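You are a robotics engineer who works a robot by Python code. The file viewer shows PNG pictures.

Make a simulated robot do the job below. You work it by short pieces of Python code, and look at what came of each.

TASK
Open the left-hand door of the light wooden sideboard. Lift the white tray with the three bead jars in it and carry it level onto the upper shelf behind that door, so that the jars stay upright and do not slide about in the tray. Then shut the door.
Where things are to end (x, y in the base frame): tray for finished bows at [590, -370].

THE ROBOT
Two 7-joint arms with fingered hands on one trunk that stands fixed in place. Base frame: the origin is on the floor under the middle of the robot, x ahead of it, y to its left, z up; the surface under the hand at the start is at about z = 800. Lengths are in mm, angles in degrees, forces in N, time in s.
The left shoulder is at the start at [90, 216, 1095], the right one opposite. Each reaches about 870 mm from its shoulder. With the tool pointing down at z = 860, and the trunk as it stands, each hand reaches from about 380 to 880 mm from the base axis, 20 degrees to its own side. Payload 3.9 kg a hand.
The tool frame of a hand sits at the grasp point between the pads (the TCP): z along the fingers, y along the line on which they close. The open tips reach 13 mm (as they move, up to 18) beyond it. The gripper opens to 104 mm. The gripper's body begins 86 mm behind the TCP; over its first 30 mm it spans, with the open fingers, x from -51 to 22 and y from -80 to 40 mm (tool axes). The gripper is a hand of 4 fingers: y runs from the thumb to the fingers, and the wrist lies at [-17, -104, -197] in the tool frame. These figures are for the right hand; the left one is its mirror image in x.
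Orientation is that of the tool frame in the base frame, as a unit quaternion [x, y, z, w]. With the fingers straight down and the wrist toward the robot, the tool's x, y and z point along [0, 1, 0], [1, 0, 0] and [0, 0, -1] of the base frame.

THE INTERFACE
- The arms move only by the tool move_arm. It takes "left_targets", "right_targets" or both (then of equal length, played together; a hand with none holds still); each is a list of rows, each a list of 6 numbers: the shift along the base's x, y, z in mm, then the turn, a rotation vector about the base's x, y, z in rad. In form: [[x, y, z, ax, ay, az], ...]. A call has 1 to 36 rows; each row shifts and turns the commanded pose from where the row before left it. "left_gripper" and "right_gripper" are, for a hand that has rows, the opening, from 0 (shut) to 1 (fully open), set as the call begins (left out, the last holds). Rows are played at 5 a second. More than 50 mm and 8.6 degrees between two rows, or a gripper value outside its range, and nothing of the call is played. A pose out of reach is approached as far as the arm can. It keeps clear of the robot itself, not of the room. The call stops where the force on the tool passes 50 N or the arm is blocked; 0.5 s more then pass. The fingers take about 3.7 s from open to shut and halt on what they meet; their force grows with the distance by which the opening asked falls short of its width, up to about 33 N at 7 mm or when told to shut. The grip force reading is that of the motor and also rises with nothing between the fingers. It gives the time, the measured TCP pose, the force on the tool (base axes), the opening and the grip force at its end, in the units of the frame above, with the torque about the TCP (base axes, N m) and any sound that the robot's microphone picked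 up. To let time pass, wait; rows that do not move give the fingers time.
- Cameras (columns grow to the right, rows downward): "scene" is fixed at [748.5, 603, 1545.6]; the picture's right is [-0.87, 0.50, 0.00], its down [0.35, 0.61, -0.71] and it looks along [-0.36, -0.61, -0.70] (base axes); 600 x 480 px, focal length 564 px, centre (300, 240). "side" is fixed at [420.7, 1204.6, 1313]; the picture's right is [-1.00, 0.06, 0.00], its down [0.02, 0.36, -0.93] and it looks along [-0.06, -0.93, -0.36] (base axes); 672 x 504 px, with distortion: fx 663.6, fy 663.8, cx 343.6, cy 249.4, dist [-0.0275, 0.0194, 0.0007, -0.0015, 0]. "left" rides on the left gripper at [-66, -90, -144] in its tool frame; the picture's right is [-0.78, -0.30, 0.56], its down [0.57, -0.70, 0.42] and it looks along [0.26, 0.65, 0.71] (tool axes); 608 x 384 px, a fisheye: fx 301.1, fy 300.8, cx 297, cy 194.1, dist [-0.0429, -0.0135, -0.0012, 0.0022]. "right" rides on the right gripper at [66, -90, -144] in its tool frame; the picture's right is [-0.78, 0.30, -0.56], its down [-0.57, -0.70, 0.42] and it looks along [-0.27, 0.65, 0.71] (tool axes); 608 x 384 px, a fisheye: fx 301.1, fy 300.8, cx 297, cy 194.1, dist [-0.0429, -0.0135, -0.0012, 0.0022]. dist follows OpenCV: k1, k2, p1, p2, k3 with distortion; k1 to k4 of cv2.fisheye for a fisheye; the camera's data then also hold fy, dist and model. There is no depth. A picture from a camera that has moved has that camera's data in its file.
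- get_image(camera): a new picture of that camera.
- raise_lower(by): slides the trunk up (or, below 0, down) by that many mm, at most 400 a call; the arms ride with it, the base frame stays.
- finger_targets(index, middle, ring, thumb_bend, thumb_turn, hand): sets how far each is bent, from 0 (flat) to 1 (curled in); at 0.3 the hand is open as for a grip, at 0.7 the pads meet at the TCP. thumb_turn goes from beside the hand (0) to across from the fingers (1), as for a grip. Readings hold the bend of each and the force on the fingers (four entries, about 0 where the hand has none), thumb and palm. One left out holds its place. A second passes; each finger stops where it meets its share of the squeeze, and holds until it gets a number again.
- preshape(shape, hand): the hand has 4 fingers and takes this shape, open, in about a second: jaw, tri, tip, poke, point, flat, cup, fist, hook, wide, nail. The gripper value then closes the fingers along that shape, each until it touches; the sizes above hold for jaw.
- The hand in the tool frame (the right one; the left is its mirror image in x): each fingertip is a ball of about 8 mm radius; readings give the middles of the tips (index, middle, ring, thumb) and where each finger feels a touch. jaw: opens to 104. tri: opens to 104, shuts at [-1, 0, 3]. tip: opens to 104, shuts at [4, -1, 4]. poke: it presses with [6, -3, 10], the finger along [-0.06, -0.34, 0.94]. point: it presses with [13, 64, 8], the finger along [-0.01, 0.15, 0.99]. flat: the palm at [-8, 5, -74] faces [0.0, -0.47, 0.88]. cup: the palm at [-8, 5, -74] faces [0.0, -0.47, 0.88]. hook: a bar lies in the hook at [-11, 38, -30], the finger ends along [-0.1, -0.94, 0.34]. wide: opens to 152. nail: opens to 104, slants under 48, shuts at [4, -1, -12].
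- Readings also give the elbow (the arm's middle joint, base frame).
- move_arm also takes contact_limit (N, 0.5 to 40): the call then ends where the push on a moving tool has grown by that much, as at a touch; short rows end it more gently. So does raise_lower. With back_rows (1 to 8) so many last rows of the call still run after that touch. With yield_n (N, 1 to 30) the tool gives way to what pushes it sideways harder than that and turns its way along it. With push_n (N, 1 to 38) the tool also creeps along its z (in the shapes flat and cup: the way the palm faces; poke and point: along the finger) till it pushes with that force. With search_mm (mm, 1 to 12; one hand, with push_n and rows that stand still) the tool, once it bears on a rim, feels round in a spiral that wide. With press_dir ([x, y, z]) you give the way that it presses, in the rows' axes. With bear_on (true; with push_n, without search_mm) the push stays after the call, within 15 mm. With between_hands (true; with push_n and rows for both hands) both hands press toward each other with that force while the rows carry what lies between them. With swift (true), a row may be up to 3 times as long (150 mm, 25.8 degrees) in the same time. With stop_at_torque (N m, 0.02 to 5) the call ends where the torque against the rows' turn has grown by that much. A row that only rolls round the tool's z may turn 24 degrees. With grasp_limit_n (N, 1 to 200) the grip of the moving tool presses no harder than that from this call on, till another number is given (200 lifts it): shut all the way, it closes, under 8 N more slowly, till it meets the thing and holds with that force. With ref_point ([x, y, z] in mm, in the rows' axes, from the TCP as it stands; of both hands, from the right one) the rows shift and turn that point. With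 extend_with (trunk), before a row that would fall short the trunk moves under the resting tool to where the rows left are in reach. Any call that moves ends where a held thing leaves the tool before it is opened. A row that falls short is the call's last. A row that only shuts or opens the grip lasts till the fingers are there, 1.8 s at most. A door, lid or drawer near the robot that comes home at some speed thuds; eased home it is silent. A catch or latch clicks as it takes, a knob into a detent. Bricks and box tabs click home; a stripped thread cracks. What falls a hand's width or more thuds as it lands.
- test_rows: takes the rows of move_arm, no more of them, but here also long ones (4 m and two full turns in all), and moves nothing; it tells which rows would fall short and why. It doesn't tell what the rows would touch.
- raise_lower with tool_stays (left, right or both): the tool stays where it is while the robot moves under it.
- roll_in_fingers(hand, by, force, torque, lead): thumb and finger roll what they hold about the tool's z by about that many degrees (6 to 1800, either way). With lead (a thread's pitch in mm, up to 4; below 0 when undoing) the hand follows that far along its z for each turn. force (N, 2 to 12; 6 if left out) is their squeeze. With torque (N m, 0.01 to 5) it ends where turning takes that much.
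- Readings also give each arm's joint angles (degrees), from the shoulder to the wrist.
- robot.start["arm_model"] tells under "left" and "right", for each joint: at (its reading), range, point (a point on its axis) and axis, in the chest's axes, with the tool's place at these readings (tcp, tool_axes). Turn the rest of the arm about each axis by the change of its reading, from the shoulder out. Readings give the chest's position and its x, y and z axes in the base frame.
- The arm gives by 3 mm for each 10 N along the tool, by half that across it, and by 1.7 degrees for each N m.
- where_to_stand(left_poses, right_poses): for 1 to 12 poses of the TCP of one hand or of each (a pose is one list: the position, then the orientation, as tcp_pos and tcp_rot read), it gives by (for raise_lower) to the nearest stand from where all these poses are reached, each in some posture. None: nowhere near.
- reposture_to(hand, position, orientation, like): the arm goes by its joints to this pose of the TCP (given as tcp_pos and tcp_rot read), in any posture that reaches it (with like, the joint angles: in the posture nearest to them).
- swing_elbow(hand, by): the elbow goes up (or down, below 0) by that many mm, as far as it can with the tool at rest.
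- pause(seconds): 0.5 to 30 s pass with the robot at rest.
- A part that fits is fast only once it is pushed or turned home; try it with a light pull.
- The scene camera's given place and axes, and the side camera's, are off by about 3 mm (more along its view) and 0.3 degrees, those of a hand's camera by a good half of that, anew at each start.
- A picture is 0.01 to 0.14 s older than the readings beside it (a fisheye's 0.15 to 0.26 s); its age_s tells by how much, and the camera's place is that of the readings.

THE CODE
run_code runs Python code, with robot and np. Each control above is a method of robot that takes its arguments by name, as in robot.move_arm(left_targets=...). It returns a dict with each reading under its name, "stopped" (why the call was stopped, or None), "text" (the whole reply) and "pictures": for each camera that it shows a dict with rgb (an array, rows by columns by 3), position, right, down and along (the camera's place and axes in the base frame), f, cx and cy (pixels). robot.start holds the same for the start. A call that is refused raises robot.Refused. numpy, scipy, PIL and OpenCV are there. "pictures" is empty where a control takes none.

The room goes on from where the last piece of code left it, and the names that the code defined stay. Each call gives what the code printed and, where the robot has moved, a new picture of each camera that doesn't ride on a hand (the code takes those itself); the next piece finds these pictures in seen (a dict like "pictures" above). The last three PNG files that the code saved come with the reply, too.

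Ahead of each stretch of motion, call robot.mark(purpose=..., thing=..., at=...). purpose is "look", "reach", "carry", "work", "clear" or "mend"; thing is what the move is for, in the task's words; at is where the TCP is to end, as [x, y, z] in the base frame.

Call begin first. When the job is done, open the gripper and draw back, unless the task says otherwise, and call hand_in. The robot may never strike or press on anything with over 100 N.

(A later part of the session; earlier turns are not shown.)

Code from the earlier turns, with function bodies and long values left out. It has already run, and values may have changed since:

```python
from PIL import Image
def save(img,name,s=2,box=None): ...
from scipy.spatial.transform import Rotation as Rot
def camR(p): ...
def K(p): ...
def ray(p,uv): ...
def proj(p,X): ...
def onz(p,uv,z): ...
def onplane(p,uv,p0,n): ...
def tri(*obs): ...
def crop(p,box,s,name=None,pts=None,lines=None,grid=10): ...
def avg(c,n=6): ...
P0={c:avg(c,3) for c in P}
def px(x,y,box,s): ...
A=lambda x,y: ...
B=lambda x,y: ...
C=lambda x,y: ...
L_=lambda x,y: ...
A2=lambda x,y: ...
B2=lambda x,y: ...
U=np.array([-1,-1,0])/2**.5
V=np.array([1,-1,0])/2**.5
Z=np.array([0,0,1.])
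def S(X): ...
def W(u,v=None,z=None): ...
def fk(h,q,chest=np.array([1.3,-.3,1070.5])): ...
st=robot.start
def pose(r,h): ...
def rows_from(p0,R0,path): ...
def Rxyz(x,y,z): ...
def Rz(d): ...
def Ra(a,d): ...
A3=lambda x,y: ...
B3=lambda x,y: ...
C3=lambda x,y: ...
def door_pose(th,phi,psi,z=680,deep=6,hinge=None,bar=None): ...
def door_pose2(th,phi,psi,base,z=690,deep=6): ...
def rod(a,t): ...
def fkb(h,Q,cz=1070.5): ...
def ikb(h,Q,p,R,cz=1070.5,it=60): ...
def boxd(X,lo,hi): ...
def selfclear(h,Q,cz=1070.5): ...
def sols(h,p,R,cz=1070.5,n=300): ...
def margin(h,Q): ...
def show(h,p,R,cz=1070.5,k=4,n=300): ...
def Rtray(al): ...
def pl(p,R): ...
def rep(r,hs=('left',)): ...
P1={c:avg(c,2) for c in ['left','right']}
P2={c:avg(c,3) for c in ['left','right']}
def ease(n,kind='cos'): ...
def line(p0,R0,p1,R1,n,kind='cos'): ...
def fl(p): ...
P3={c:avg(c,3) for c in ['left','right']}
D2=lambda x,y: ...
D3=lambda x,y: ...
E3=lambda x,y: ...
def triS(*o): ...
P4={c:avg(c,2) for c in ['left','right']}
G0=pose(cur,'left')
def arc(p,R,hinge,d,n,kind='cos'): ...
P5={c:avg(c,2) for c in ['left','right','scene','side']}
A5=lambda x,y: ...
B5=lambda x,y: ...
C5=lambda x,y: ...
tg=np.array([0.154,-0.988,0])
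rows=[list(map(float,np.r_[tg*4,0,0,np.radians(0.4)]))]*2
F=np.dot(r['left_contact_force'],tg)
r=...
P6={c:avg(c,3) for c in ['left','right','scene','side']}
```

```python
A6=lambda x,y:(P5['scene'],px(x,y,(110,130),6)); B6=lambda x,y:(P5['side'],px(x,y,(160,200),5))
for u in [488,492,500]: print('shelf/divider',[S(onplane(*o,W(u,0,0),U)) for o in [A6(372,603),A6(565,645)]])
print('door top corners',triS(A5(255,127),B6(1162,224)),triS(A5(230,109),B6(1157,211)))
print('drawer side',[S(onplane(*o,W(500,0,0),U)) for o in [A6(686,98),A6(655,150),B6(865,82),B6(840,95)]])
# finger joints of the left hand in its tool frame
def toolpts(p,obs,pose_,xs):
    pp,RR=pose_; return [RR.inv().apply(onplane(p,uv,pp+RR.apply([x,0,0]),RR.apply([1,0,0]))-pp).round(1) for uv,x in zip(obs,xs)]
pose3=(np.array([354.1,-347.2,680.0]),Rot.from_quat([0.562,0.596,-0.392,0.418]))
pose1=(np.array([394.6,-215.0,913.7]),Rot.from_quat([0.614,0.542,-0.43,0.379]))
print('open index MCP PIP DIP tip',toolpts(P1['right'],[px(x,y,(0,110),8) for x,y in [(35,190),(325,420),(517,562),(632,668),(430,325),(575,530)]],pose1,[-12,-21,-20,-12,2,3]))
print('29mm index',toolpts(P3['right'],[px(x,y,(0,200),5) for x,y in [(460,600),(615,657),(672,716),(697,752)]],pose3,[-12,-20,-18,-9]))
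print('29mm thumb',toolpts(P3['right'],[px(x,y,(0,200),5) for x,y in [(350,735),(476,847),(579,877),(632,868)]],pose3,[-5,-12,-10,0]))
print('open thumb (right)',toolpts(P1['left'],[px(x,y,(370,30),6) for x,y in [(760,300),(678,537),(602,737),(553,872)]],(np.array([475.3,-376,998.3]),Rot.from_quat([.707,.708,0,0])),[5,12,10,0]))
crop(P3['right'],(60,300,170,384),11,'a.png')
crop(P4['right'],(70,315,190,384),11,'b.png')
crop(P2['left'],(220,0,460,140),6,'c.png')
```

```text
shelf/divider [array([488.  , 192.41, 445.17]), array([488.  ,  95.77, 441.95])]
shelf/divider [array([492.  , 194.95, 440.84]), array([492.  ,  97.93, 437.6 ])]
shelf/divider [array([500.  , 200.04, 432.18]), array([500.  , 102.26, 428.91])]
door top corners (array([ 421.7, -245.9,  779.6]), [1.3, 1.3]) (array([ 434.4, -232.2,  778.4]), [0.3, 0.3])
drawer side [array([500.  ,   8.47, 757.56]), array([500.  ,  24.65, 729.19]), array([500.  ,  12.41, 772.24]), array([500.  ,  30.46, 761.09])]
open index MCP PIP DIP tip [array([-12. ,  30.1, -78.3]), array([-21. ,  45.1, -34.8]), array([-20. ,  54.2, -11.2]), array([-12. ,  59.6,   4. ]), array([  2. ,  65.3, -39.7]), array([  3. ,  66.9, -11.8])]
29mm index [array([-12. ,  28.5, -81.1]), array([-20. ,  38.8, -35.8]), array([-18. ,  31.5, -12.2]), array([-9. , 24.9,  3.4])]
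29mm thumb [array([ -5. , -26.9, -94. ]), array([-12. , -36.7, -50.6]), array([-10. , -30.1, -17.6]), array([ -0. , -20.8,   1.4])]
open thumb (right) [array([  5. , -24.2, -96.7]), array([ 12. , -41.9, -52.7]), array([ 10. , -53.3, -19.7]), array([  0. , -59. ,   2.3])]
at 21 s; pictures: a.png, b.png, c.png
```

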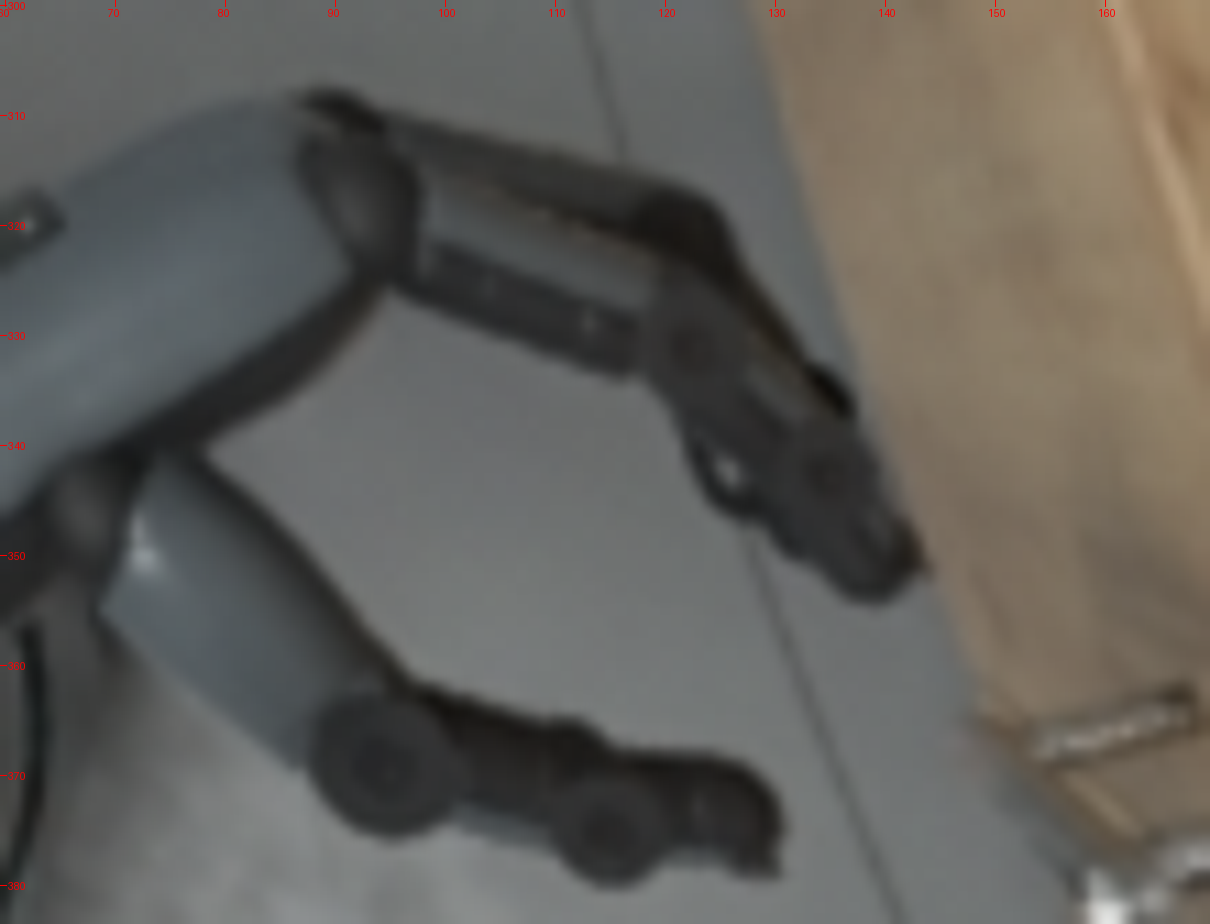

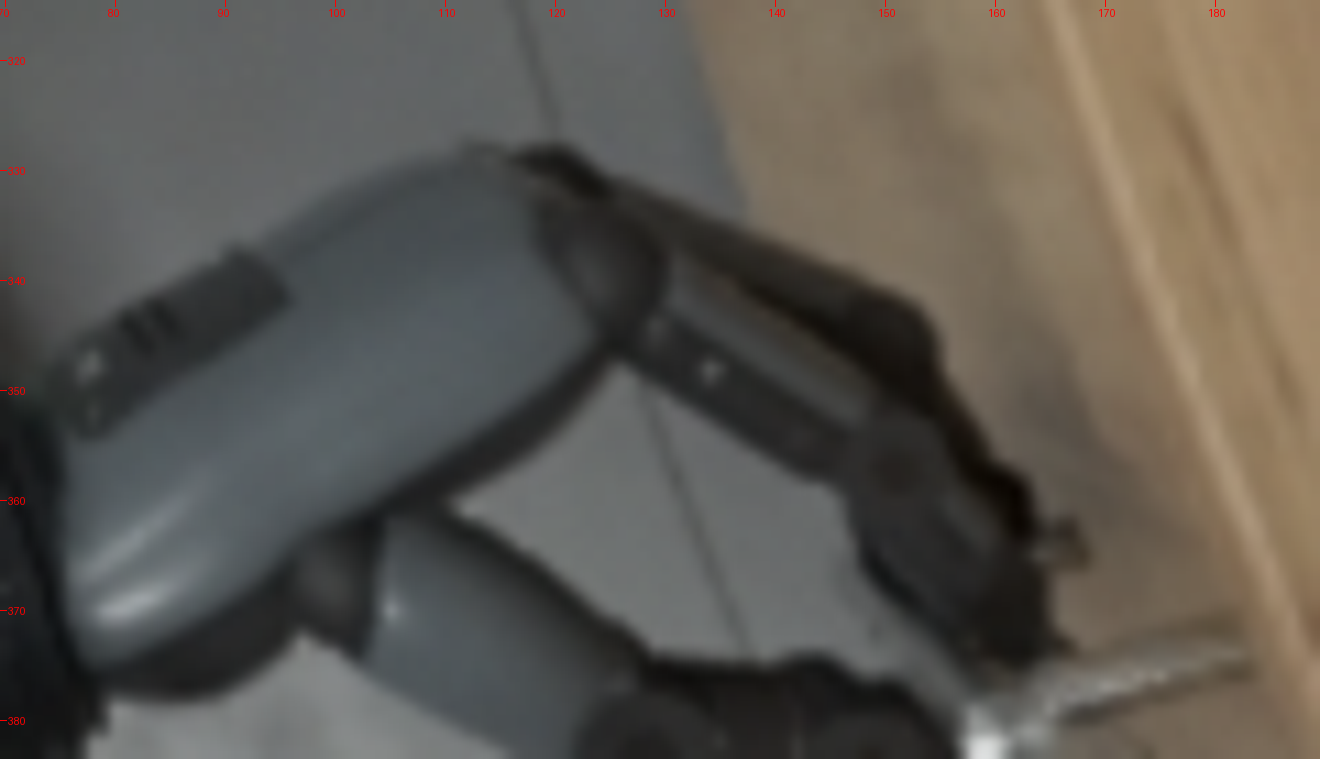

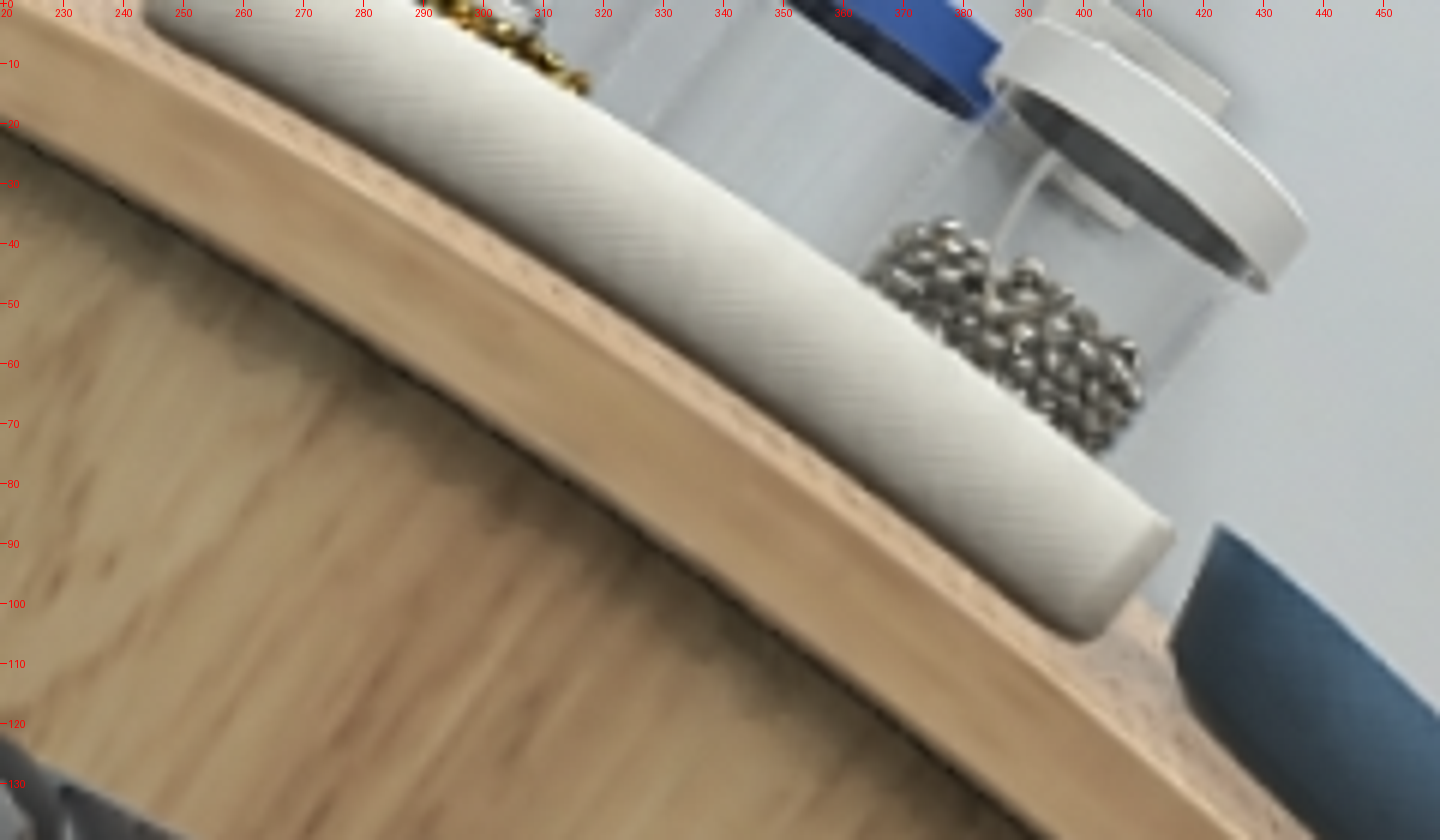

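```python
def rrect(a,b,rad,n=5):
    out=[]
    for cx,cy,t0 in [(a-rad,b-rad,0),(-a+rad,b-rad,90),(-a+rad,-b+rad,180),(a-rad,-b+rad,270)]:
        for t in np.radians(np.linspace(t0,t0+90,n)): out.append([cx+rad*np.cos(t),cy+rad*np.sin(t)])
    return np.array(out+[out[0]])
def circ(c,rad,z): t=np.linspace(0,2*np.pi,25); return np.c_[c[0]+rad*np.cos(t),c[1]+rad*np.sin(t),np.full(25,z)]
JARS=[(-57.5,-30),(0,30),(57.5,-30)]
def tray_local(a=100,b=75,h=28):
    o=rrect(a,b,10)
    return [np.c_[o,np.full(len(o),h)],np.c_[o,np.zeros(len(o))]]+[circ(j,30,90) for j in JARS]
RS=Rxyz(U,V,Z)
def tray_lines(c,R,**k): return [c+R.apply(l) for l in tray_local(**k)]
TC=W(217,103.5,800)
tl=tray_lines(TC,RS)
crop(P0['right'],(140,80,300,275),6,'a.png',lines=tl)
crop(P0['left'],(495,85,608,220),8,'b.png',lines=tl)
im1=crop(P2['left'],(220,0,460,140),5,lines=tl);im2=crop(P6['scene'],(55,130,205,250),5,lines=tl)
im=Image.new('RGB',(1200,1300));im.paste(im1,(0,0));im.paste(im2,(0,700));im.save('c.png')
```

```text
at 21 s; pictures: a.png, b.png, c.png
```

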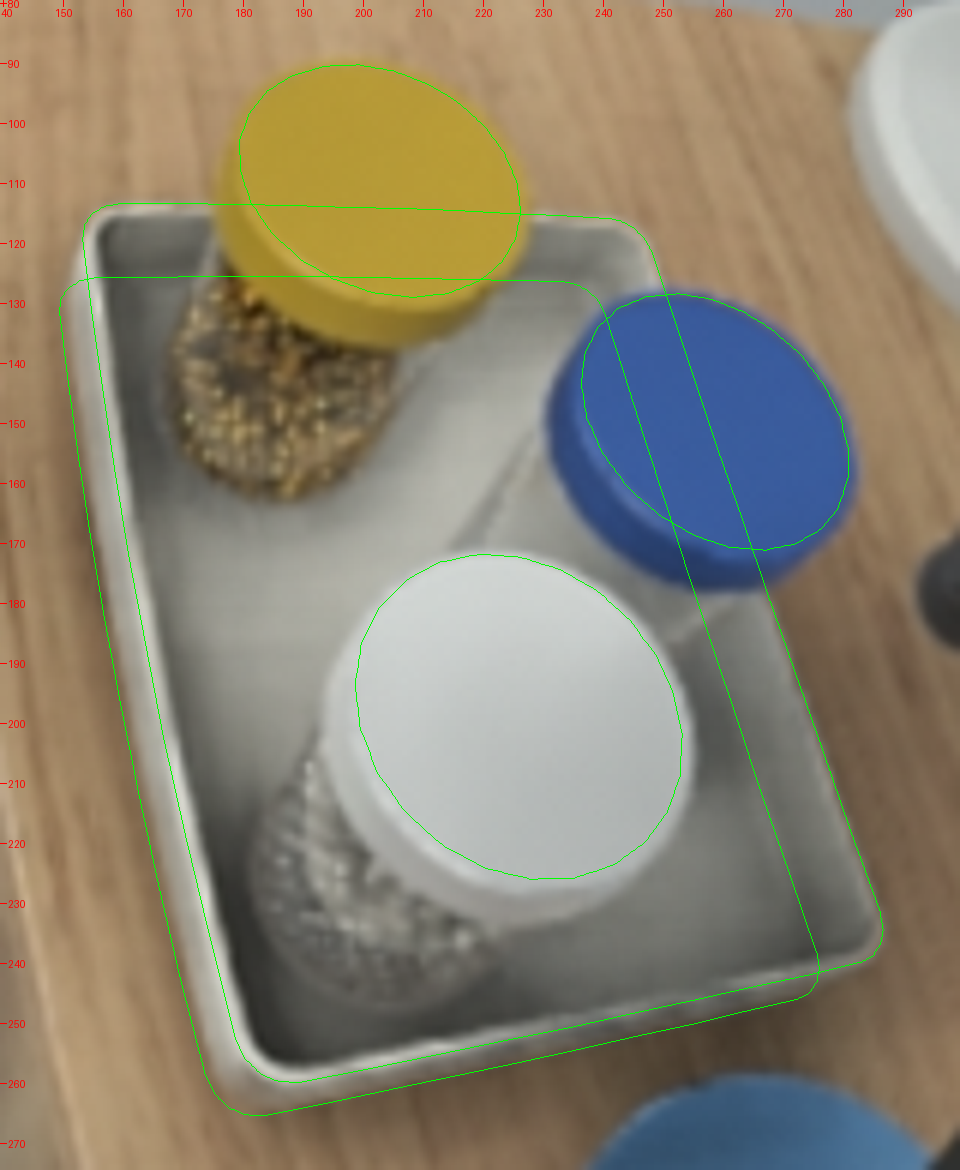

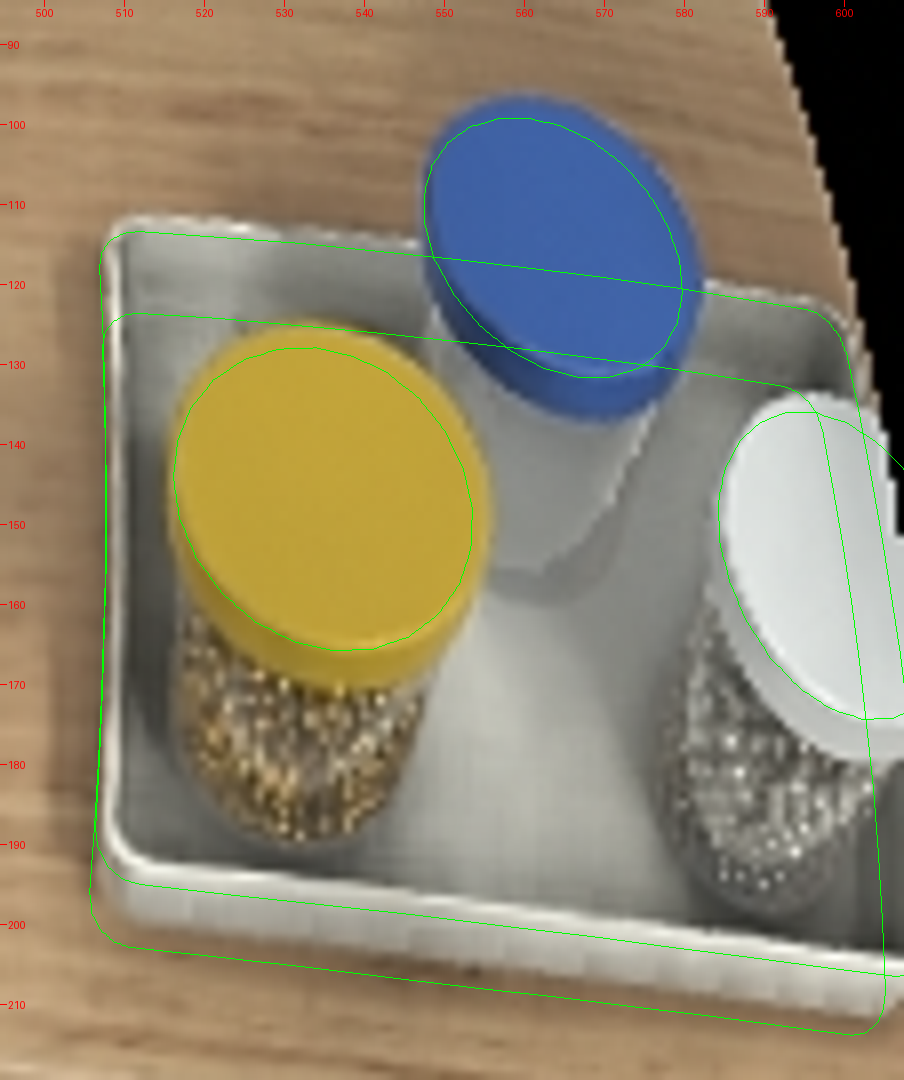

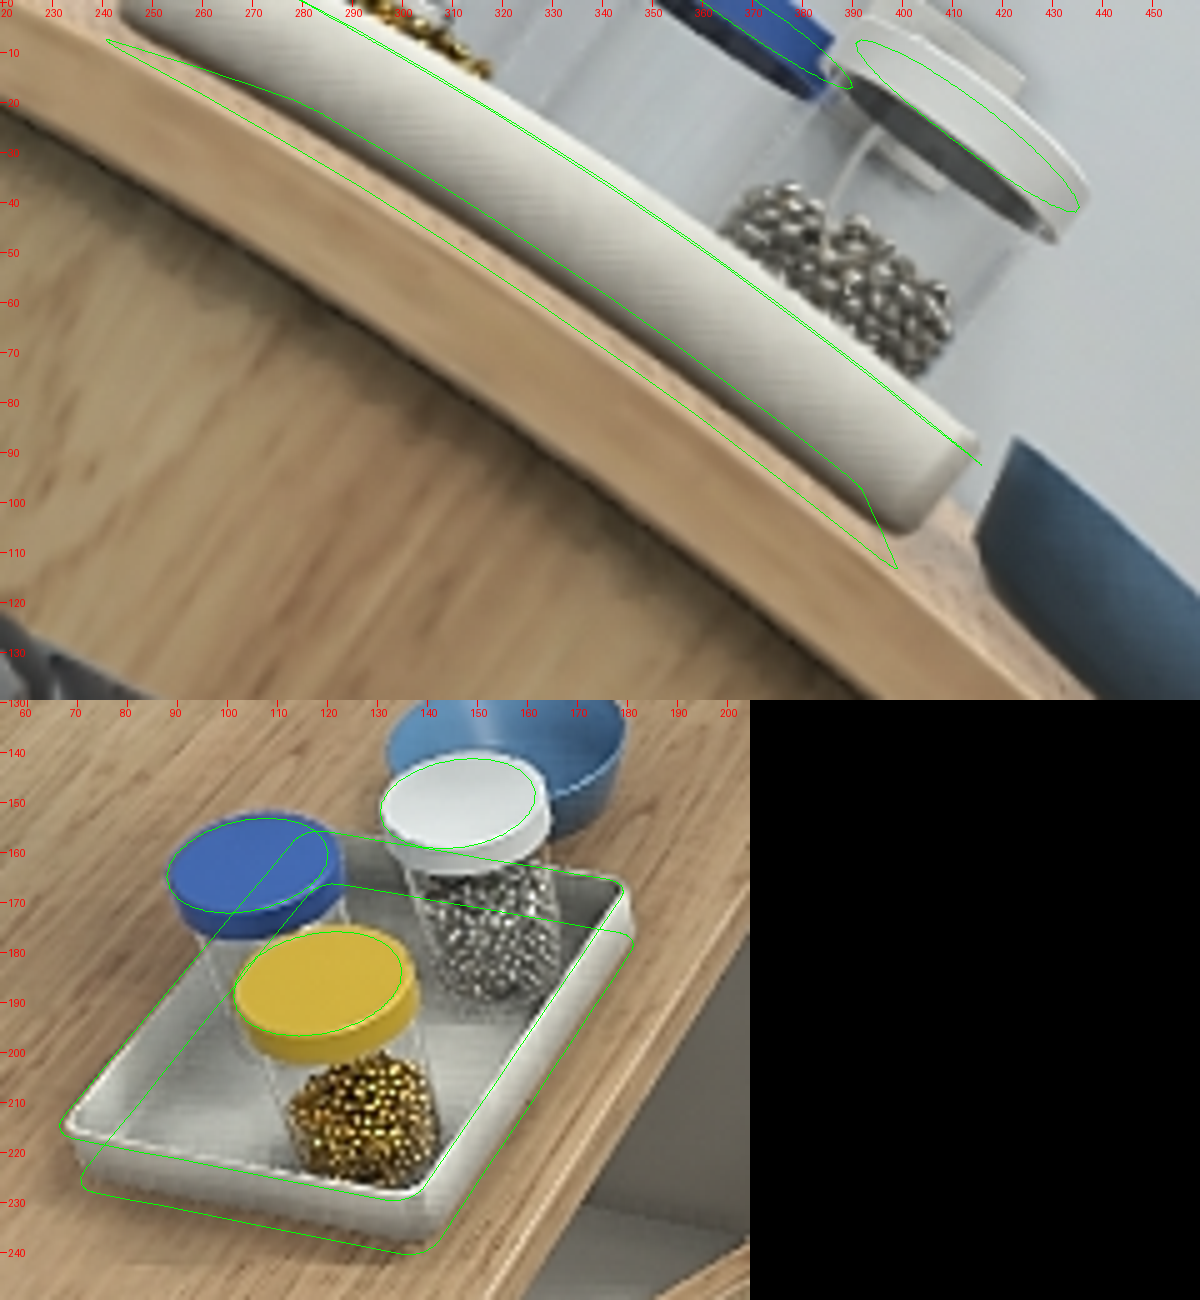

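```python
def track(h,q,path,czs):
    out=[];Q=np.array([q],float)
    for (p,R),cz in zip(path,np.broadcast_to(czs,len(path))):
        Q,ok=ikb(h,Q,p,R,cz,it=6); out.append(np.r_[Q[0],ok[0]])
    return np.array(out)
print(track('left',[55.5,-5.9,-88,88.3,-20.9,-58.4,160.7],arc(*G0,W(11,9,0),32,30),870)[-1].round())
print(track('right',st['right_joint angles'],[pose(st,'right')]*20,np.linspace(1070,870,20))[-1].round())
def tcp_for(cu,cv,z,gam,al,hz=16,off=0):
    e=Rz(gam).apply(V); rr=Rz(gam).apply(U)
    return W(cu,cv,z)-73.5*e+off*rr+Z*hz, Rz(gam)*Rtray(al)
DA=np.radians(31.5); dN=np.array([np.sin(DA),np.cos(DA)]); dD=np.array([np.cos(DA),-np.sin(DA)]); DC=30.0
def mouth(s,n=119.5): return dN*(DC+n)+dD*s
print(dD@[501,9],dD@[434.4,-232.2],mouth(510))
for cz in [870,1070,1200,1270]:
    print('cz',cz)
    for nm,a in [('pick',(218,104,800,0)),('mid',(330,-60,830,25)),('mid2',(430,-110,830,45)),('top',(*mouth(510),830,58.5))]:
        print(nm);show('right',*tcp_for(*a,27),cz=cz,k=3)
```

```text
[ 51.  48. -94. 133. -30. -22. 157.   1.]
[ 47. 106.  -2. 110. 104. -92.  31.   1.]
422.4702352589566 491.7110541224609 [ 512.96 -139.  ]
cz 870
pick
   [  32.   -6.    6.  132.  131.  100. -170.] elb [ 249. -179.  639.] wr [ 423. -150.  944.] clr 13 mar 2
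   [ -66.  140.   83.  109. -126.   94.  -82.] elb [ 218. -416. 1016.] wr [ 423. -150.  944.] clr 143 mar 0
   [ 154.   57. -147.  114. -106.   71.  -64.] elb [ 204. -318. 1147.] wr [ 423. -150.  944.] clr 114 mar 0
   [  34.    1.   -9.  116.  -48. -104.   33.] elb [ 261. -203.  645.] wr [ 423. -150.  944.] clr 30 mar 11
   [  81.   79.  -76.  133.   38. -108.  110.] elb [ 250. -455.  941.] wr [ 423. -150.  944.] clr 173 mar 6
   [ 148.   68. -147.  135.   58.  -81.  131.] elb [ 208. -370. 1115.] wr [ 423. -150.  944.] clr 130 mar 0
mid
  none
mid2
  none
top
   [-15.  26. 104. 137. -66. 115. 163.] elb [ -16. -374.  636.] wr [ -10. -432.  974.] clr 109 mar 0
   [-66.  10.  91. 141. -44.  78. 131.] elb [-214. -248.  767.] wr [ -10. -432.  974.] clr 68 mar 0
   [-66.  10.  91. 141. -44.  78. 131.] elb [-214. -248.  767.] wr [ -10. -432.  974.] clr 68 mar 0
   [ 148.   35.   78.  137. -114. -115. -151.] elb [ 218. -255. 1159.] wr [ -10. -432.  974.] clr 90 mar 0
   [ 148.   35.   78.  137. -114. -115. -151.] elb [ 218. -255. 1159.] wr [ -10. -432.  974.] clr 90 mar 0
   [ 170.   27.   78.  138. -122.  -98. -139.] elb [ 116. -203. 1197.] wr [ -10. -432.  974.] clr 93 mar 0
cz 1070
pick
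   [   5.    6.   -6.  126.  139.   84. -139.] elb [ 126. -250.  786.] wr [ 423. -150.  944.] clr 38 mar 18
   [  54.   66.  -61.  118. -164.  103.  -78.] elb [ 265. -445. 1031.] wr [ 423. -150.  944.] clr 170 mar 0
   [ 126.   35. -147.  110. -119.   68.  -31.] elb [ 328. -240. 1261.] wr [ 423. -150.  944.] clr 89 mar 0
   [  5.  -1. -16. 109. -54. -79.  56.] elb [ 124. -206.  785.] wr [ 423. -150.  944.] clr 13 mar 21
   [  25.   49.  -49.  118.  -13. -104.   95.] elb [ 207. -416.  897.] wr [ 423. -150.  944.] clr 144 mar 11
   [ 116.   52. -147.  127.   40.  -82.  158.] elb [ 322. -333. 1225.] wr [ 423. -150.  944.] clr 121 mar 0
mid
  none
mid2
  none
top
cz 1200
pick
   [  -2.    7.  -10.  112.  134.   71. -123.] elb [  89. -254.  912.] wr [ 423. -150.  944.] clr 41 mar 29
   [  65.   55.  -92.  103. -164.   94.  -56.] elb [ 311. -399. 1157.] wr [ 423. -150.  944.] clr 155 mar 0
   [ 105.   23. -147.   95. -125.   69.  -21.] elb [ 376. -212. 1278.] wr [ 423. -150.  944.] clr 102 mar 0
   [ -2.   1. -18.  94. -60. -66.  75.] elb [  89. -221.  910.] wr [ 423. -150.  944.] clr 23 mar 24
   [ 22.  45. -60. 101. -19. -93. 109.] elb [ 194. -402. 1005.] wr [ 423. -150.  944.] clr 134 mar 22
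   [  90.   45. -139.  111.   30.  -86.  162.] elb [ 356. -335. 1234.] wr [ 423. -150.  944.] clr 137 mar 7
mid
   [  96.   35. -146.  141. -164.  107.   -9.] elb [ 372. -284. 1248.] wr [ 174. -210.  974.] clr 47 mar 0
   [  96.   35. -146.  141. -164.  107.   -9.] elb [ 372. -284. 1248.] wr [ 174. -210.  974.] clr 47 mar 0
   [  97.   32. -147.  141. -162.  106.   -6.] elb [ 375. -268. 1249.] wr [ 174. -210.  974.] clr 47 mar 0
   [-58.  -2. -23. 134. -59. -24.  53.] elb [-163. -170. 1021.] wr [ 174. -210.  974.] clr 12 mar 7
   [ 13.  83. -89. 139. -44. -87. 126.] elb [ 108. -505. 1139.] wr [ 174. -210.  974.] clr 47 mar 4
   [  68.   73. -147.  140.  -31. -101.  149.] elb [ 244. -465. 1196.] wr [ 174. -210.  974.] clr 47 mar 0
mid2
   [   7.  110. -102.  134.  -83.  -70.  154.] elb [  69. -505. 1270.] wr [  58. -334.  974.] clr 140 mar 9
   [  50.  109. -147.  133.  -85.  -71.  154.] elb [  75. -504. 1270.] wr [  58. -334.  974.] clr 140 mar 0
   [170. 112.  95. 126. -82. -69. 155.] elb [  68. -500. 1273.] wr [  58. -334.  974.] clr 140 mar 0
top
   [100.  96. 147. 137.  81.  85. -31.] elb [ 132. -496. 1290.] wr [ -10. -432.  974.] clr 188 mar 0
   [170. 104.  83. 135.  78.  73. -29.] elb [  68. -492. 1312.] wr [ -10. -432.  974.] clr 184 mar 0
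   [  39.  123. -147.  140.   67.   65.  -26.] elb [  23. -481. 1321.] wr [ -10. -432.  974.] clr 180 mar 0
   [ 106.  102.  147.  115. -103.  -80.  170.] elb [ 104. -498. 1290.] wr [ -10. -432.  974.] clr 189 mar 0
   [ 128.  105.  127.  114. -104.  -77.  171.] elb [  87. -497. 1296.] wr [ -10. -432.  974.] clr 188 mar 1
   [   7.  117. -109.  121. -107.  -72.  172.] elb [  61. -495. 1303.] wr [ -10. -432.  974.] clr 189 mar 0
cz 1270
pick
   [  -4.   -1.   -6.  101.  125.   58. -118.] elb [  78. -213.  980.] wr [ 423. -150.  944.] clr 18 mar 21
   [  65.   46. -101.   91. -164.   89.  -48.] elb [ 329. -362. 1200.] wr [ 423. -150.  944.] clr 141 mar 0
   [  93.   18. -147.   83. -127.   69.  -20.] elb [ 381. -206. 1280.] wr [ 423. -149.  944.] clr 105 mar 0
   [ -2.  -1. -15.  81. -67. -58.  86.] elb [  88. -213.  980.] wr [ 423. -150.  944.] clr 18 mar 22
   [ 26.  43. -70.  90. -18. -88. 120.] elb [ 208. -389. 1071.] wr [ 423. -150.  944.] clr 127 mar 27
   [  86.   31. -147.   99.   35.  -79.  171.] elb [ 373. -283. 1264.] wr [ 423. -150.  944.] clr 123 mar 0
mid
   [ -54.    6.   -5.  135.  153.   23. -143.] elb [-159. -220. 1080.] wr [ 174. -210.  974.] clr 34 mar 8
   [  1.  74. -62. 139. 145.  83. -72.] elb [  89. -493. 1163.] wr [ 174. -210.  974.] clr 101 mar 4
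   [  63.   62. -124.  135.  164.  103.  -41.] elb [ 279. -431. 1223.] wr [ 174. -210.  974.] clr 97 mar 0
   [-53.   6. -17. 119. -79. -22.  84.] elb [-153. -215. 1074.] wr [ 174. -210.  974.] clr 30 mar 13
   [ -1.  71. -76. 124. -50. -80. 125.] elb [  73. -487. 1150.] wr [ 174. -210.  974.] clr 106 mar 19
   [  64.   59. -147.  128.  -25. -103.  158.] elb [ 280. -430. 1219.] wr [ 174. -210.  974.] clr 102 mar 0
mid2
   [-66.  74. -15. 140. 104.  42. -58.] elb [ -87. -474. 1263.] wr [  58. -334.  974.] clr 170 mar 0
   [-19.  97. -68. 142. 111.  67. -50.] elb [  49. -513. 1277.] wr [  58. -334.  974.] clr 174 mar 1
   [140. 127. 130. 135. 102.  62. -48.] elb [  23. -496. 1285.] wr [  58. -334.  974.] clr 171 mar 9
   [ -66.   66.  -13.  119. -105.  -35.  153.] elb [-114. -455. 1244.] wr [  58. -334.  974.] clr 165 mar 0
   [  45.   86. -146.  120.  -72.  -85.  156.] elb [ 152. -503. 1257.] wr [  58. -334.  974.] clr 176 mar 0
   [155. 127. 112. 113. -87. -64. 154.] elb [  38. -497. 1274.] wr [  58. -334.  974.] clr 176 mar 14
top
   [-62.  -7.  31. 108. -71.  63.  69.] elb [-175. -163. 1108.] wr [ -10. -432.  974.] clr 10 mar 3
   [170. 118.  86. 122.  82.  71. -30.] elb [  57. -501. 1313.] wr [ -10. -432.  974.] clr 191 mar 0
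   [110. 124. 147. 124.  69.  62. -27.] elb [   3. -491. 1321.] wr [ -10. -432.  974.] clr 185 mar 0
   [-66.  -5.  33. 129. 104. -59. -89.] elb [-188. -168. 1125.] wr [ -10. -432.  974.] clr 15 mar 0
   [  39.   95. -147.  108.  -96.  -82.  167.] elb [ 114. -511. 1283.] wr [ -10. -432.  974.] clr 200 mar 0
   [ 155.  120.  106.  101. -107.  -70.  172.] elb [  47. -500. 1305.] wr [ -10. -432.  974.] clr 190 mar 0
at 21 s; pictures: none, as the robot has not moved
```

```python
for cz in [1320,1370,1420,1470]:
    print('cz',cz)
    for nm,a in [('pick',(218,104,800,0)),('top',(*mouth(510),820,58.5))]:
        print(nm);show('right',*tcp_for(*a,27),cz=cz,k=5,n=500)
for cz in [950,1050]:
    print('final',cz);show('right',*tcp_for(280,140,440,25,27),cz=cz,k=6)
```

```text
.    5.  -81.  149.] elb [ 289. -338. 1204.] wr [ 423. -150.  944.] clr 114 mar 23
   [  64.   27. -137.   75.   26.  -78.  165.] elb [ 339. -292. 1253.] wr [ 423. -150.  944.] clr 111 mar 7
top
   [-50.  -5.  30.  86. -69.  62.  55.] elb [-139. -185. 1163.] wr [ -10. -432.  964.] clr 7 mar 15
   [  34.   66. -147.  107.  104.   95.  -29.] elb [ 173. -475. 1262.] wr [ -10. -432.  964.] clr 178 mar 0
   [-61.  45. -17. 100.  20.  36.   3.] elb [-163. -384. 1274.] wr [ -10. -432.  964.] clr 128 mar 4
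   [ -9.  82. -92. 109.  84.  69. -31.] elb [  43. -505. 1305.] wr [ -10. -432.  964.] clr 198 mar 34
   [147. 142. 116.  98.  70.  60. -24.] elb [  -9. -472. 1314.] wr [ -10. -432.  964.] clr 174 mar 4
   [ -53.   -5.   33.  108.  102.  -60. -103.] elb [-151. -186. 1174.] wr [ -10. -432.  964.] clr 13 mar 12
   [  30.   67. -147.   86.  -77.  -92.  171.] elb [ 158. -478. 1259.] wr [ -10. -432.  964.] clr 180 mar 0
   [  29.   68. -145.   86.  -78.  -91.  171.] elb [ 153. -481. 1261.] wr [ -10. -432.  964.] clr 182 mar 1
   [ -58.   54.   -8.   93. -164.  -39. -159.] elb [-132. -425. 1288.] wr [ -10. -432.  964.] clr 148 mar 0
   [ -52.   64.  -23.   90. -143.  -45. -172.] elb [ -91. -459. 1297.] wr [ -10. -432.  964.] clr 167 mar 0
cz 1420
pick
   [  6.  -5.  -1.  65. 103.  46. -88.] elb [ 131. -196. 1137.] wr [ 423. -150.  944.] clr 6 mar 17
   [ 30.  26. -64.  59. 157.  73. -61.] elb [ 238. -309. 1194.] wr [ 423. -150.  944.] clr 83 mar 6
   [  54.   20. -111.   50. -164.   72.  -39.] elb [ 315. -263. 1253.] wr [ 423. -150.  944.] clr 88 mar 0
   [  55.   19. -115.   49. -161.   71.  -37.] elb [ 318. -257. 1256.] wr [ 423. -150.  944.] clr 87 mar 3
   [  64.    7. -147.   43. -131.   63.  -27.] elb [ 331. -197. 1272.] wr [ 423. -150.  944.] clr 74 mar 0
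   [  9.  -2.  -8.  41. -89. -49. 122.] elb [ 148. -206. 1140.] wr [ 423. -150.  944.] clr 11 mar 21
   [ 13.   9. -35.  42. -62. -58. 124.] elb [ 162. -247. 1144.] wr [ 423. -150.  944.] clr 36 mar 31
   [ 23.  21. -71.  47. -30. -69. 133.] elb [ 203. -292. 1168.] wr [ 423. -150.  944.] clr 66 mar 38
   [  41.   26. -109.   54.    2.  -74.  149.] elb [ 268. -303. 1215.] wr [ 423. -150.  944.] clr 88 mar 22
   [  60.   16. -147.   60.   34.  -70.  169.] elb [ 326. -249. 1266.] wr [ 423. -150.  944.] clr 88 mar 0
top
   [-44.  -4.  31.  74. -67.  63.  47.] elb [-116. -200. 1193.] wr [ -10. -432.  964.] clr 4 mar 19
   [  29.   57. -145.   95.  111.   96.  -24.] elb [ 172. -449. 1265.] wr [ -10. -432.  964.] clr 162 mar 2
   [-53.  39. -21.  87.  16.  40.   5.] elb [-146. -371. 1279.] wr [ -10. -432.  964.] clr 117 mar 13
   [-47.  55. -37.  93.  46.  44. -13.] elb [-103. -431. 1303.] wr [ -10. -432.  964.] clr 151 mar 19
   [-29.  69. -65.  96.  71.  58. -25.] elb [ -24. -478. 1313.] wr [ -10. -432.  964.] clr 181 mar 37
   [ -46.   -4.   35.   96.  102.  -62. -110.] elb [-125. -196. 1200.] wr [ -10. -432.  964.] clr 5 mar 18
   [ -52.   10.   21.   94.  121.  -50. -116.] elb [-157. -256. 1231.] wr [ -10. -432.  964.] clr 50 mar 13
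   [ -54.   36.    1.   87.  164.  -40. -141.] elb [-149. -364. 1277.] wr [ -10. -432.  964.] clr 112 mar 0
   [ -48.   51.  -16.   81. -164.  -43. -161.] elb [-110. -421. 1295.] wr [ -10. -432.  964.] clr 144 mar 0
   [ -41.   60.  -33.   78. -143.  -49. -172.] elb [ -71. -452. 1302.] wr [ -10. -432.  964.] clr 163 mar 0
cz 1470
pick
   [ 18.  -3.  -3.  40.  95.  48. -68.] elb [ 190. -198. 1204.] wr [ 423. -150.  944.] clr 4 mar 19
   [ 35.  11. -68.  29. 155.  62. -51.] elb [ 253. -231. 1239.] wr [ 423. -150.  944.] clr 44 mar 9
   [ 42.  -7. 115.   5. -32.  48. -42.] elb [ 259. -195. 1244.] wr [ 422. -150.  944.] clr 26 mar 3
   [ 41. -14.  89.  17.  -6.  43. -42.] elb [ 256. -164. 1248.] wr [ 423. -150.  944.] clr 14 mar 9
   [  43.    2. -113.   12. -164.   56.  -41.] elb [ 263. -182. 1249.] wr [ 423. -150.  944.] clr 29 mar 0
   [  26.   -7.   55.   12. -164.  -45.  148.] elb [ 213. -199. 1215.] wr [ 423. -150.  944.] clr 5 mar 0
   [ 29.   3. -86.   9. -22. -54. 148.] elb [ 216. -197. 1216.] wr [ 423. -150.  944.] clr 13 mar 7
   [  32.    7. -103.   17.   -6.  -58.  150.] elb [ 223. -218. 1219.] wr [ 423. -150.  944.] clr 27 mar 15
   [  35.    9. -116.   22.    7.  -60.  152.] elb [ 234. -228. 1226.] wr [ 423. -150.  944.] clr 36 mar 19
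   [  45.    8. -147.   32.   35.  -61.  162.] elb [ 265. -225. 1248.] wr [ 423. -150.  944.] clr 47 mar 0
top
   [  10.  -11.  129.   63. -143.  102.   31.] elb [  99. -189. 1183.] wr [ -10. -432.  964.] clr 0 mar 11
   [-42.  11.   9.  62. -38.  54.  31.] elb [-116. -264. 1245.] wr [ -10. -432.  964.] clr 44 mar 23
   [-45.  30. -19.  70.   4.  45.  12.] elb [-123. -339. 1280.] wr [ -10. -432.  964.] clr 94 mar 21
   [   4.   61. -109.   82.   92.   77.  -24.] elb [  76. -462. 1305.] wr [ -10. -432.  964.] clr 172 mar 38
   [-24.  59. -68.  81.  68.  59. -20.] elb [ -21. -453. 1315.] wr [ -10. -432.  964.] clr 166 mar 42
   [  16.   -8.  124.   77.   38. -107. -133.] elb [ 136. -204. 1187.] wr [ -10. -432.  964.] clr 5 mar 7
   [  26.    6.  147.   72.   11. -111. -148.] elb [ 181. -265. 1203.] wr [ -10. -432.  964.] clr 41 mar 0
   [ -45.   13.   19.   79.  127.  -51. -125.] elb [-128. -278. 1258.] wr [ -10. -432.  964.] clr 54 mar 21
   [ -38.   46.  -23.   66. -164.  -48. -161.] elb [ -80. -411. 1302.] wr [ -10. -432.  964.] clr 137 mar 0
   [ -29.   55.  -46.   62. -139.  -55. -172.] elb [ -37. -440. 1307.] wr [ -10. -432.  964.] clr 157 mar 0
final 950
   [ -13.   -6.   24.   89. -149.   15.  146.] elb [  34. -206.  662.] wr [ 351. -316.  584.] clr 10 mar 15
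   [ -14.    2.   18.   92. -164.   16.  170.] elb [  23. -240.  664.] wr [ 351. -316.  584.] clr 30 mar 0
   [ -6.  49. -23. 101. 155.  40. -97.] elb [  67. -434.  751.] wr [ 351. -316.  584.] clr 153 mar 9
   [  7.  62. -44. 101. 155.  49. -78.] elb [ 121. -467.  800.] wr [ 351. -316.  584.] clr 175 mar 8
   [ 37.  69. -84. 101. 160.  59. -56.] elb [ 207. -468.  864.] wr [ 351. -316.  584.] clr 177 mar 4
   [  55.   66. -107.  100.  164.   64.  -44.] elb [ 256. -448.  893.] wr [ 351. -316.  584.] clr 170 mar 0
   [-13.  -2.   6.  88. -40. -15.  42.] elb [  32. -213.  662.] wr [ 351. -316.  584.] clr 15 mar 20
   [-14.  21. -12.  86. -55. -24.  85.] elb [  22. -322.  681.] wr [ 351. -316.  584.] clr 81 mar 44
   [ 13.  63. -67.  89. -41. -51. 131.] elb [ 134. -467.  804.] wr [ 351. -316.  584.] clr 175 mar 41
   [  78.  -19.  142.  100.   24.  -57. -118.] elb [324. -90. 849.] wr [ 351. -316.  584.] clr 58 mar 3
   [  40.   68. -105.   91.  -32.  -60.  148.] elb [ 211. -466.  861.] wr [ 351. -316.  584.] clr 175 mar 24
   [  69.   56. -146.   92.  -19.  -67.  169.] elb [ 300. -413.  912.] wr [ 351. -316.  584.] clr 158 mar 1
final 1050
   [  -8.    9.   12.   74.  164.    5. -152.] elb [  55. -274.  764.] wr [ 351. -316.  584.] clr 51 mar 0
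   [ -3.  34. -23.  80. 133.  30. -86.] elb [  82. -375.  802.] wr [ 351. -316.  584.] clr 115 mar 31
   [  7.  45. -45.  79. 137.  41. -70.] elb [ 126. -412.  836.] wr [ 351. -316.  584.] clr 140 mar 26
   [  57.  -16.  146.   62. -130.   49.   29.] elb [ 284. -130.  865.] wr [ 351. -316.  584.] clr 33 mar 1
   [ 38.  51. -95.  77. 153.  58. -42.] elb [ 240. -413.  901.] wr [ 351. -316.  584.] clr 146 mar 10
   [  52.   44. -119.   75.  164.   63.  -29.] elb [ 291. -377.  922.] wr [ 351. -316.  584.] clr 137 mar 0
   [  -8.    8.   13.   66. -161.   -2.  172.] elb [  59. -271.  764.] wr [ 351. -316.  584.] clr 49 mar 0
   [  -6.   20.   -9.   59. -105.  -17.  136.] elb [  67. -317.  775.] wr [ 351. -316.  584.] clr 78 mar 35
   [ 15.  48. -72.  62. -54. -45. 146.] elb [ 154. -415.  847.] wr [ 351. -316.  584.] clr 142 mar 25
   [ 24.  51. -89.  63. -45. -51. 152.] elb [ 186. -420.  867.] wr [ 351. -316.  584.] clr 145 mar 20
   [  64.   -8.  147.   77.   31.  -56. -135.] elb [ 320. -159.  895.] wr [ 351. -316.  584.] clr 57 mar 0
   [  51.   45. -136.   67.  -21.  -62.  172.] elb [ 278. -386.  914.] wr [ 351. -316.  584.] clr 138 mar 0
at 21 s; pictures: none, as the robot has not moved
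```

```python
SH_Z=440
HS=np.array([[0,0,3,10],[0,-28,-45,14],[0,35,-40,12],[-35,20,-38,11],[10,28,-80,14],[-38,28,-80,13],[-12,0,-100,30],[0,-30,-95,20],[-15,-35,-115,36],[-17,-62,-142,44],[-17,-104,-197,50],[66,-95,-150,20],[40,-78,-146,12]],float)
def obst(X,skip=()):
    s=S(X);d={}
    d['top']=boxd(s,[0,0,778],[1500,490,800]); d['drawers']=boxd(s,[500,9,0],[1500,490,778]); d['divider']=boxd(s,[488,27,0],[505,490,778])
    d['shelf']=boxd(s,[20,36,SH_Z-18],[490,480,SH_Z]); d['side']=boxd(s,[10,27,0],[28,490,778])
    d['dhandles']=np.min([boxd(s,[650,-36,z-7],[850,9,z+7]) for z in (195,428,662)],0)
    q=np.stack([s[...,:2]@dD,s[...,:2]@dN,s[...,2]],-1); d['door']=boxd(q,[0,DC-18,78],[493,DC,779])
    d['bowl']=np.maximum(np.hypot(s[...,0]-383,s[...,1]-115)-53,s[...,2]-839)
    d['scale']=boxd(s,[520,50,800],[760,300,816]); d['base']=boxd(X,[-240,-220,0],[240,220,260])
    d['lamp']=np.linalg.norm(X-[700,-300,1195],axis=-1)-95
    return {k:v for k,v in d.items() if k not in skip}
def clear(X,rad,skip=()):
    d=obst(X,skip);k=min(d,key=lambda k:(d[k]-rad).min());return '%s %d(#%d)'%(k,(d[k]-rad).min(),np.argmin(d[k]-rad))
def armpts(h,q,cz):
    pts=fkb(h,np.array([q[:7]]),cz)[2][0]
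    X=np.vstack([np.linspace(pts[2],pts[3],4),np.linspace(pts[4],pts[5],7)]);return X,np.r_[55,55,55,65,48,45,42,40,40,42,50]
TP=np.vstack([np.linspace(l[i],l[i+1],12) for l in tray_local(h=30)[:2] for i in range(len(l)-1)]+tray_local()[2:])
def bez(P,s):
    P=np.array(P,float);n=len(P)-1
    from math import comb
    return sum(comb(n,i)*(s**i*(1-s)**(n-i))[:,None]*P[i] for i in range(n+1))
def sim(states,al,q,cz,every=2):
    path=[tcp_for(*s,al) for s in states];T=track('right',q,path,cz)
    for i in list(range(0,len(T)-1,every))+[len(T)-1]:
        s=states[i];p,R=path[i];c=np.broadcast_to(cz,len(T))[i];X,rad=armpts('right',T[i],c)
        print(np.round(s),T[i].round(),'elb',X[3].round(),'self',int(selfclear('right',T[i:i+1,:7],c)[0]),'|',clear(X,rad),'|',clear(p+R.apply(HS[:,:3]),HS[:,3],('shelf',)),'|',clear(W(*s[:3])+(Rz(s[3])*RS).apply(TP),0,('top','shelf') if s[2]>790 else ('shelf',)))
    return T[-1,:7]
AL=27;CZ=1400
m=mouth(515)
s=ease(30)
tr=bez([[218,104,815,0],[218,-30,825,0],[370,-125,825,30],[*m,822,58.5]],s)
Q,ok=ikb('right',np.array([[12,14,-30,68,135,60,-85.]]),*tcp_for(218,104,800,0,AL),CZ);qp=Q[0];print(qp,ok)
qt=sim(tr,AL,qp,CZ,3)
ins=np.array([[*mouth(x),452,58.5] for x in np.linspace(515,330,8)]+[list(x) for x in bez([[*mouth(330),452,58.5],[*mouth(230,125),452,55],[276,136,452,25]],np.linspace(0,1,9)[1:])])
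qf=sim(ins,AL,qt,CZ-370,1)
```

```text
[ 11.    15.71 -29.12  69.76 130.98  64.3  -82.1 ] [ True]
[218. 103. 815.   0.] [ 10.  17. -29.  74. 132.  66. -85.   1.] elb [ 148. -291. 1128.] self 63 | door 130(#10) | top 18(#0) | bowl 12(#235)
[219.  87. 816.   0.] [  8.  17. -30.  77. 132.  67. -85.   1.] elb [ 138. -290. 1125.] self 63 | door 133(#10) | top 19(#0) | bowl 11(#236)
[225.  54. 818.   1.] [  3.  17. -32.  83. 130.  70. -85.   1.] elb [ 114. -294. 1121.] self 66 | door 140(#10) | top 26(#0) | bowl 6(#478)
[244.  11. 821.   5.] [ -4.  21. -36.  92. 128.  70. -85.   1.] elb [  74. -310. 1123.] self 76 | door 148(#10) | top 59(#0) | bowl 0(#251)
[280. -34. 823.  12.] [-13.  29. -40. 103. 126.  67. -83.   1.] elb [  23. -345. 1140.] self 97 | door 149(#10) | door 56(#0) | bowl 10(#263)
[331. -76. 824.  22.] [-23.  41. -44. 112. 121.  61. -77.   1.] elb [ -23. -393. 1182.] self 127 | door 148(#10) | door 57(#0) | bowl 33(#35)
[ 389. -107.  824.   34.] [-31.  54. -47. 115. 109.  54. -64.   1.] elb [ -47. -436. 1237.] self 154 | door 181(#10) | door 67(#0) | door 44(#352)
[ 444. -127.  823.   44.] [-35.  64. -50. 113.  93.  51. -48.   1.] elb [ -50. -463. 1282.] self 171 | door 231(#10) | door 88(#0) | door 44(#353)
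[ 488. -137.  823.   53.] [-36.  69. -55. 107.  79.  53. -34.   1.] elb [ -42. -476. 1305.] self 180 | top 274(#10) | door 123(#0) | door 44(#355)
[ 512. -141.  822.   58.] [-35.  72. -58. 102.  71.  56. -27.   1.] elb [ -37. -481. 1313.] self 183 | top 261(#10) | door 147(#0) | door 46(#352)
[ 517. -142.  822.   58.] [-35.  72. -59. 101.  70.  56. -25.   1.] elb [ -36. -482. 1314.] self 183 | top 259(#10) | door 152(#0) | door 47(#347)
[ 517. -142.  452.   58.] [-35.  72. -59. 101.  70.  56. -25.   1.] elb [ -36. -482.  944.] self 183 | dhandles 182(#8) | door 133(#2) | door 19(#107)
[ 495. -128.  452.   58.] [-33.  72. -57. 103.  72.  53. -27.   1.] elb [ -30. -483.  941.] self 184 | dhandles 169(#10) | door 119(#2) | door 19(#112)
[ 472. -114.  452.   58.] [-31.  72. -56. 104.  75.  49. -29.   1.] elb [ -24. -484.  937.] self 185 | dhandles 155(#10) | door 108(#4) | drawers 19(#237)
[ 450. -100.  452.   58.] [-29.  71. -54. 105.  77.  46. -31.   1.] elb [ -17. -484.  932.] self 185 | dhandles 142(#10) | door 98(#4) | door 19(#118)
[427. -86. 452.  58.] [-27.  70. -53. 106.  80.  43. -33.   1.] elb [ -11. -483.  926.] self 184 | dhandles 129(#10) | drawers 92(#3) | door 19(#118)
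[405. -73. 452.  58.] [-25.  69. -51. 106.  83.  39. -35.   1.] elb [  -4. -482.  918.] self 183 | dhandles 117(#10) | drawers 80(#3) | bowl 15(#23)
[382. -59. 452.  58.] [-23.  68. -50. 106.  86.  36. -37.   1.] elb [   3. -480.  910.] self 182 | dhandles 108(#9) | drawers 70(#5) | bowl 0(#11)
[359. -45. 452.  58.] [-20.  66. -48. 106.  90.  33. -40.   1.] elb [  11. -477.  901.] self 181 | dhandles 100(#9) | door 62(#11) | bowl -4(#0)
[340. -30. 452.  57.] [-18.  65. -46. 105.  95.  30. -45.   1.] elb [  18. -473.  891.] self 178 | dhandles 97(#8) | door 43(#11) | bowl -8(#237)
[323. -12. 452.  55.] [-16.  62. -44. 104. 102.  28. -50.   1.] elb [  26. -469.  881.] self 175 | door 87(#10) | door 30(#11) | bowl -14(#236)
[309.   7. 452.  52.] [-13.  61. -43. 103. 110.  28. -57.   1.] elb [  36. -464.  872.] self 173 | door 78(#10) | door 27(#11) | bowl -22(#234)
[297.  29. 452.  48.] [-10.  59. -42. 101. 118.  29. -62.   1.] elb [  48. -460.  863.] self 170 | door 71(#10) | door 25(#11) | bowl -31(#233)
[288.  52. 452.  44.] [ -7.  57. -42.  99. 126.  31. -67.   1.] elb [  62. -455.  855.] self 167 | door 66(#10) | door 23(#11) | bowl -41(#232)
[282.  78. 452.  38.] [ -3.  55. -42.  96. 133.  34. -71.   1.] elb [  78. -448.  846.] self 162 | door 61(#10) | bowl 13(#3) | bowl -47(#231)
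[278. 106. 452.  32.] [  0.  52. -41.  92. 138.  38. -75.   1.] elb [  94. -438.  836.] self 156 | door 56(#10) | bowl 0(#3) | bowl -45(#229)
[276. 136. 452.  25.] [  4.  48. -40.  88. 143.  43. -77.   1.] elb [ 112. -425.  825.] self 148 | door 53(#10) | bowl -11(#5) | bowl -42(#181)
at 21 s; pictures: none, as the robot has not moved
```

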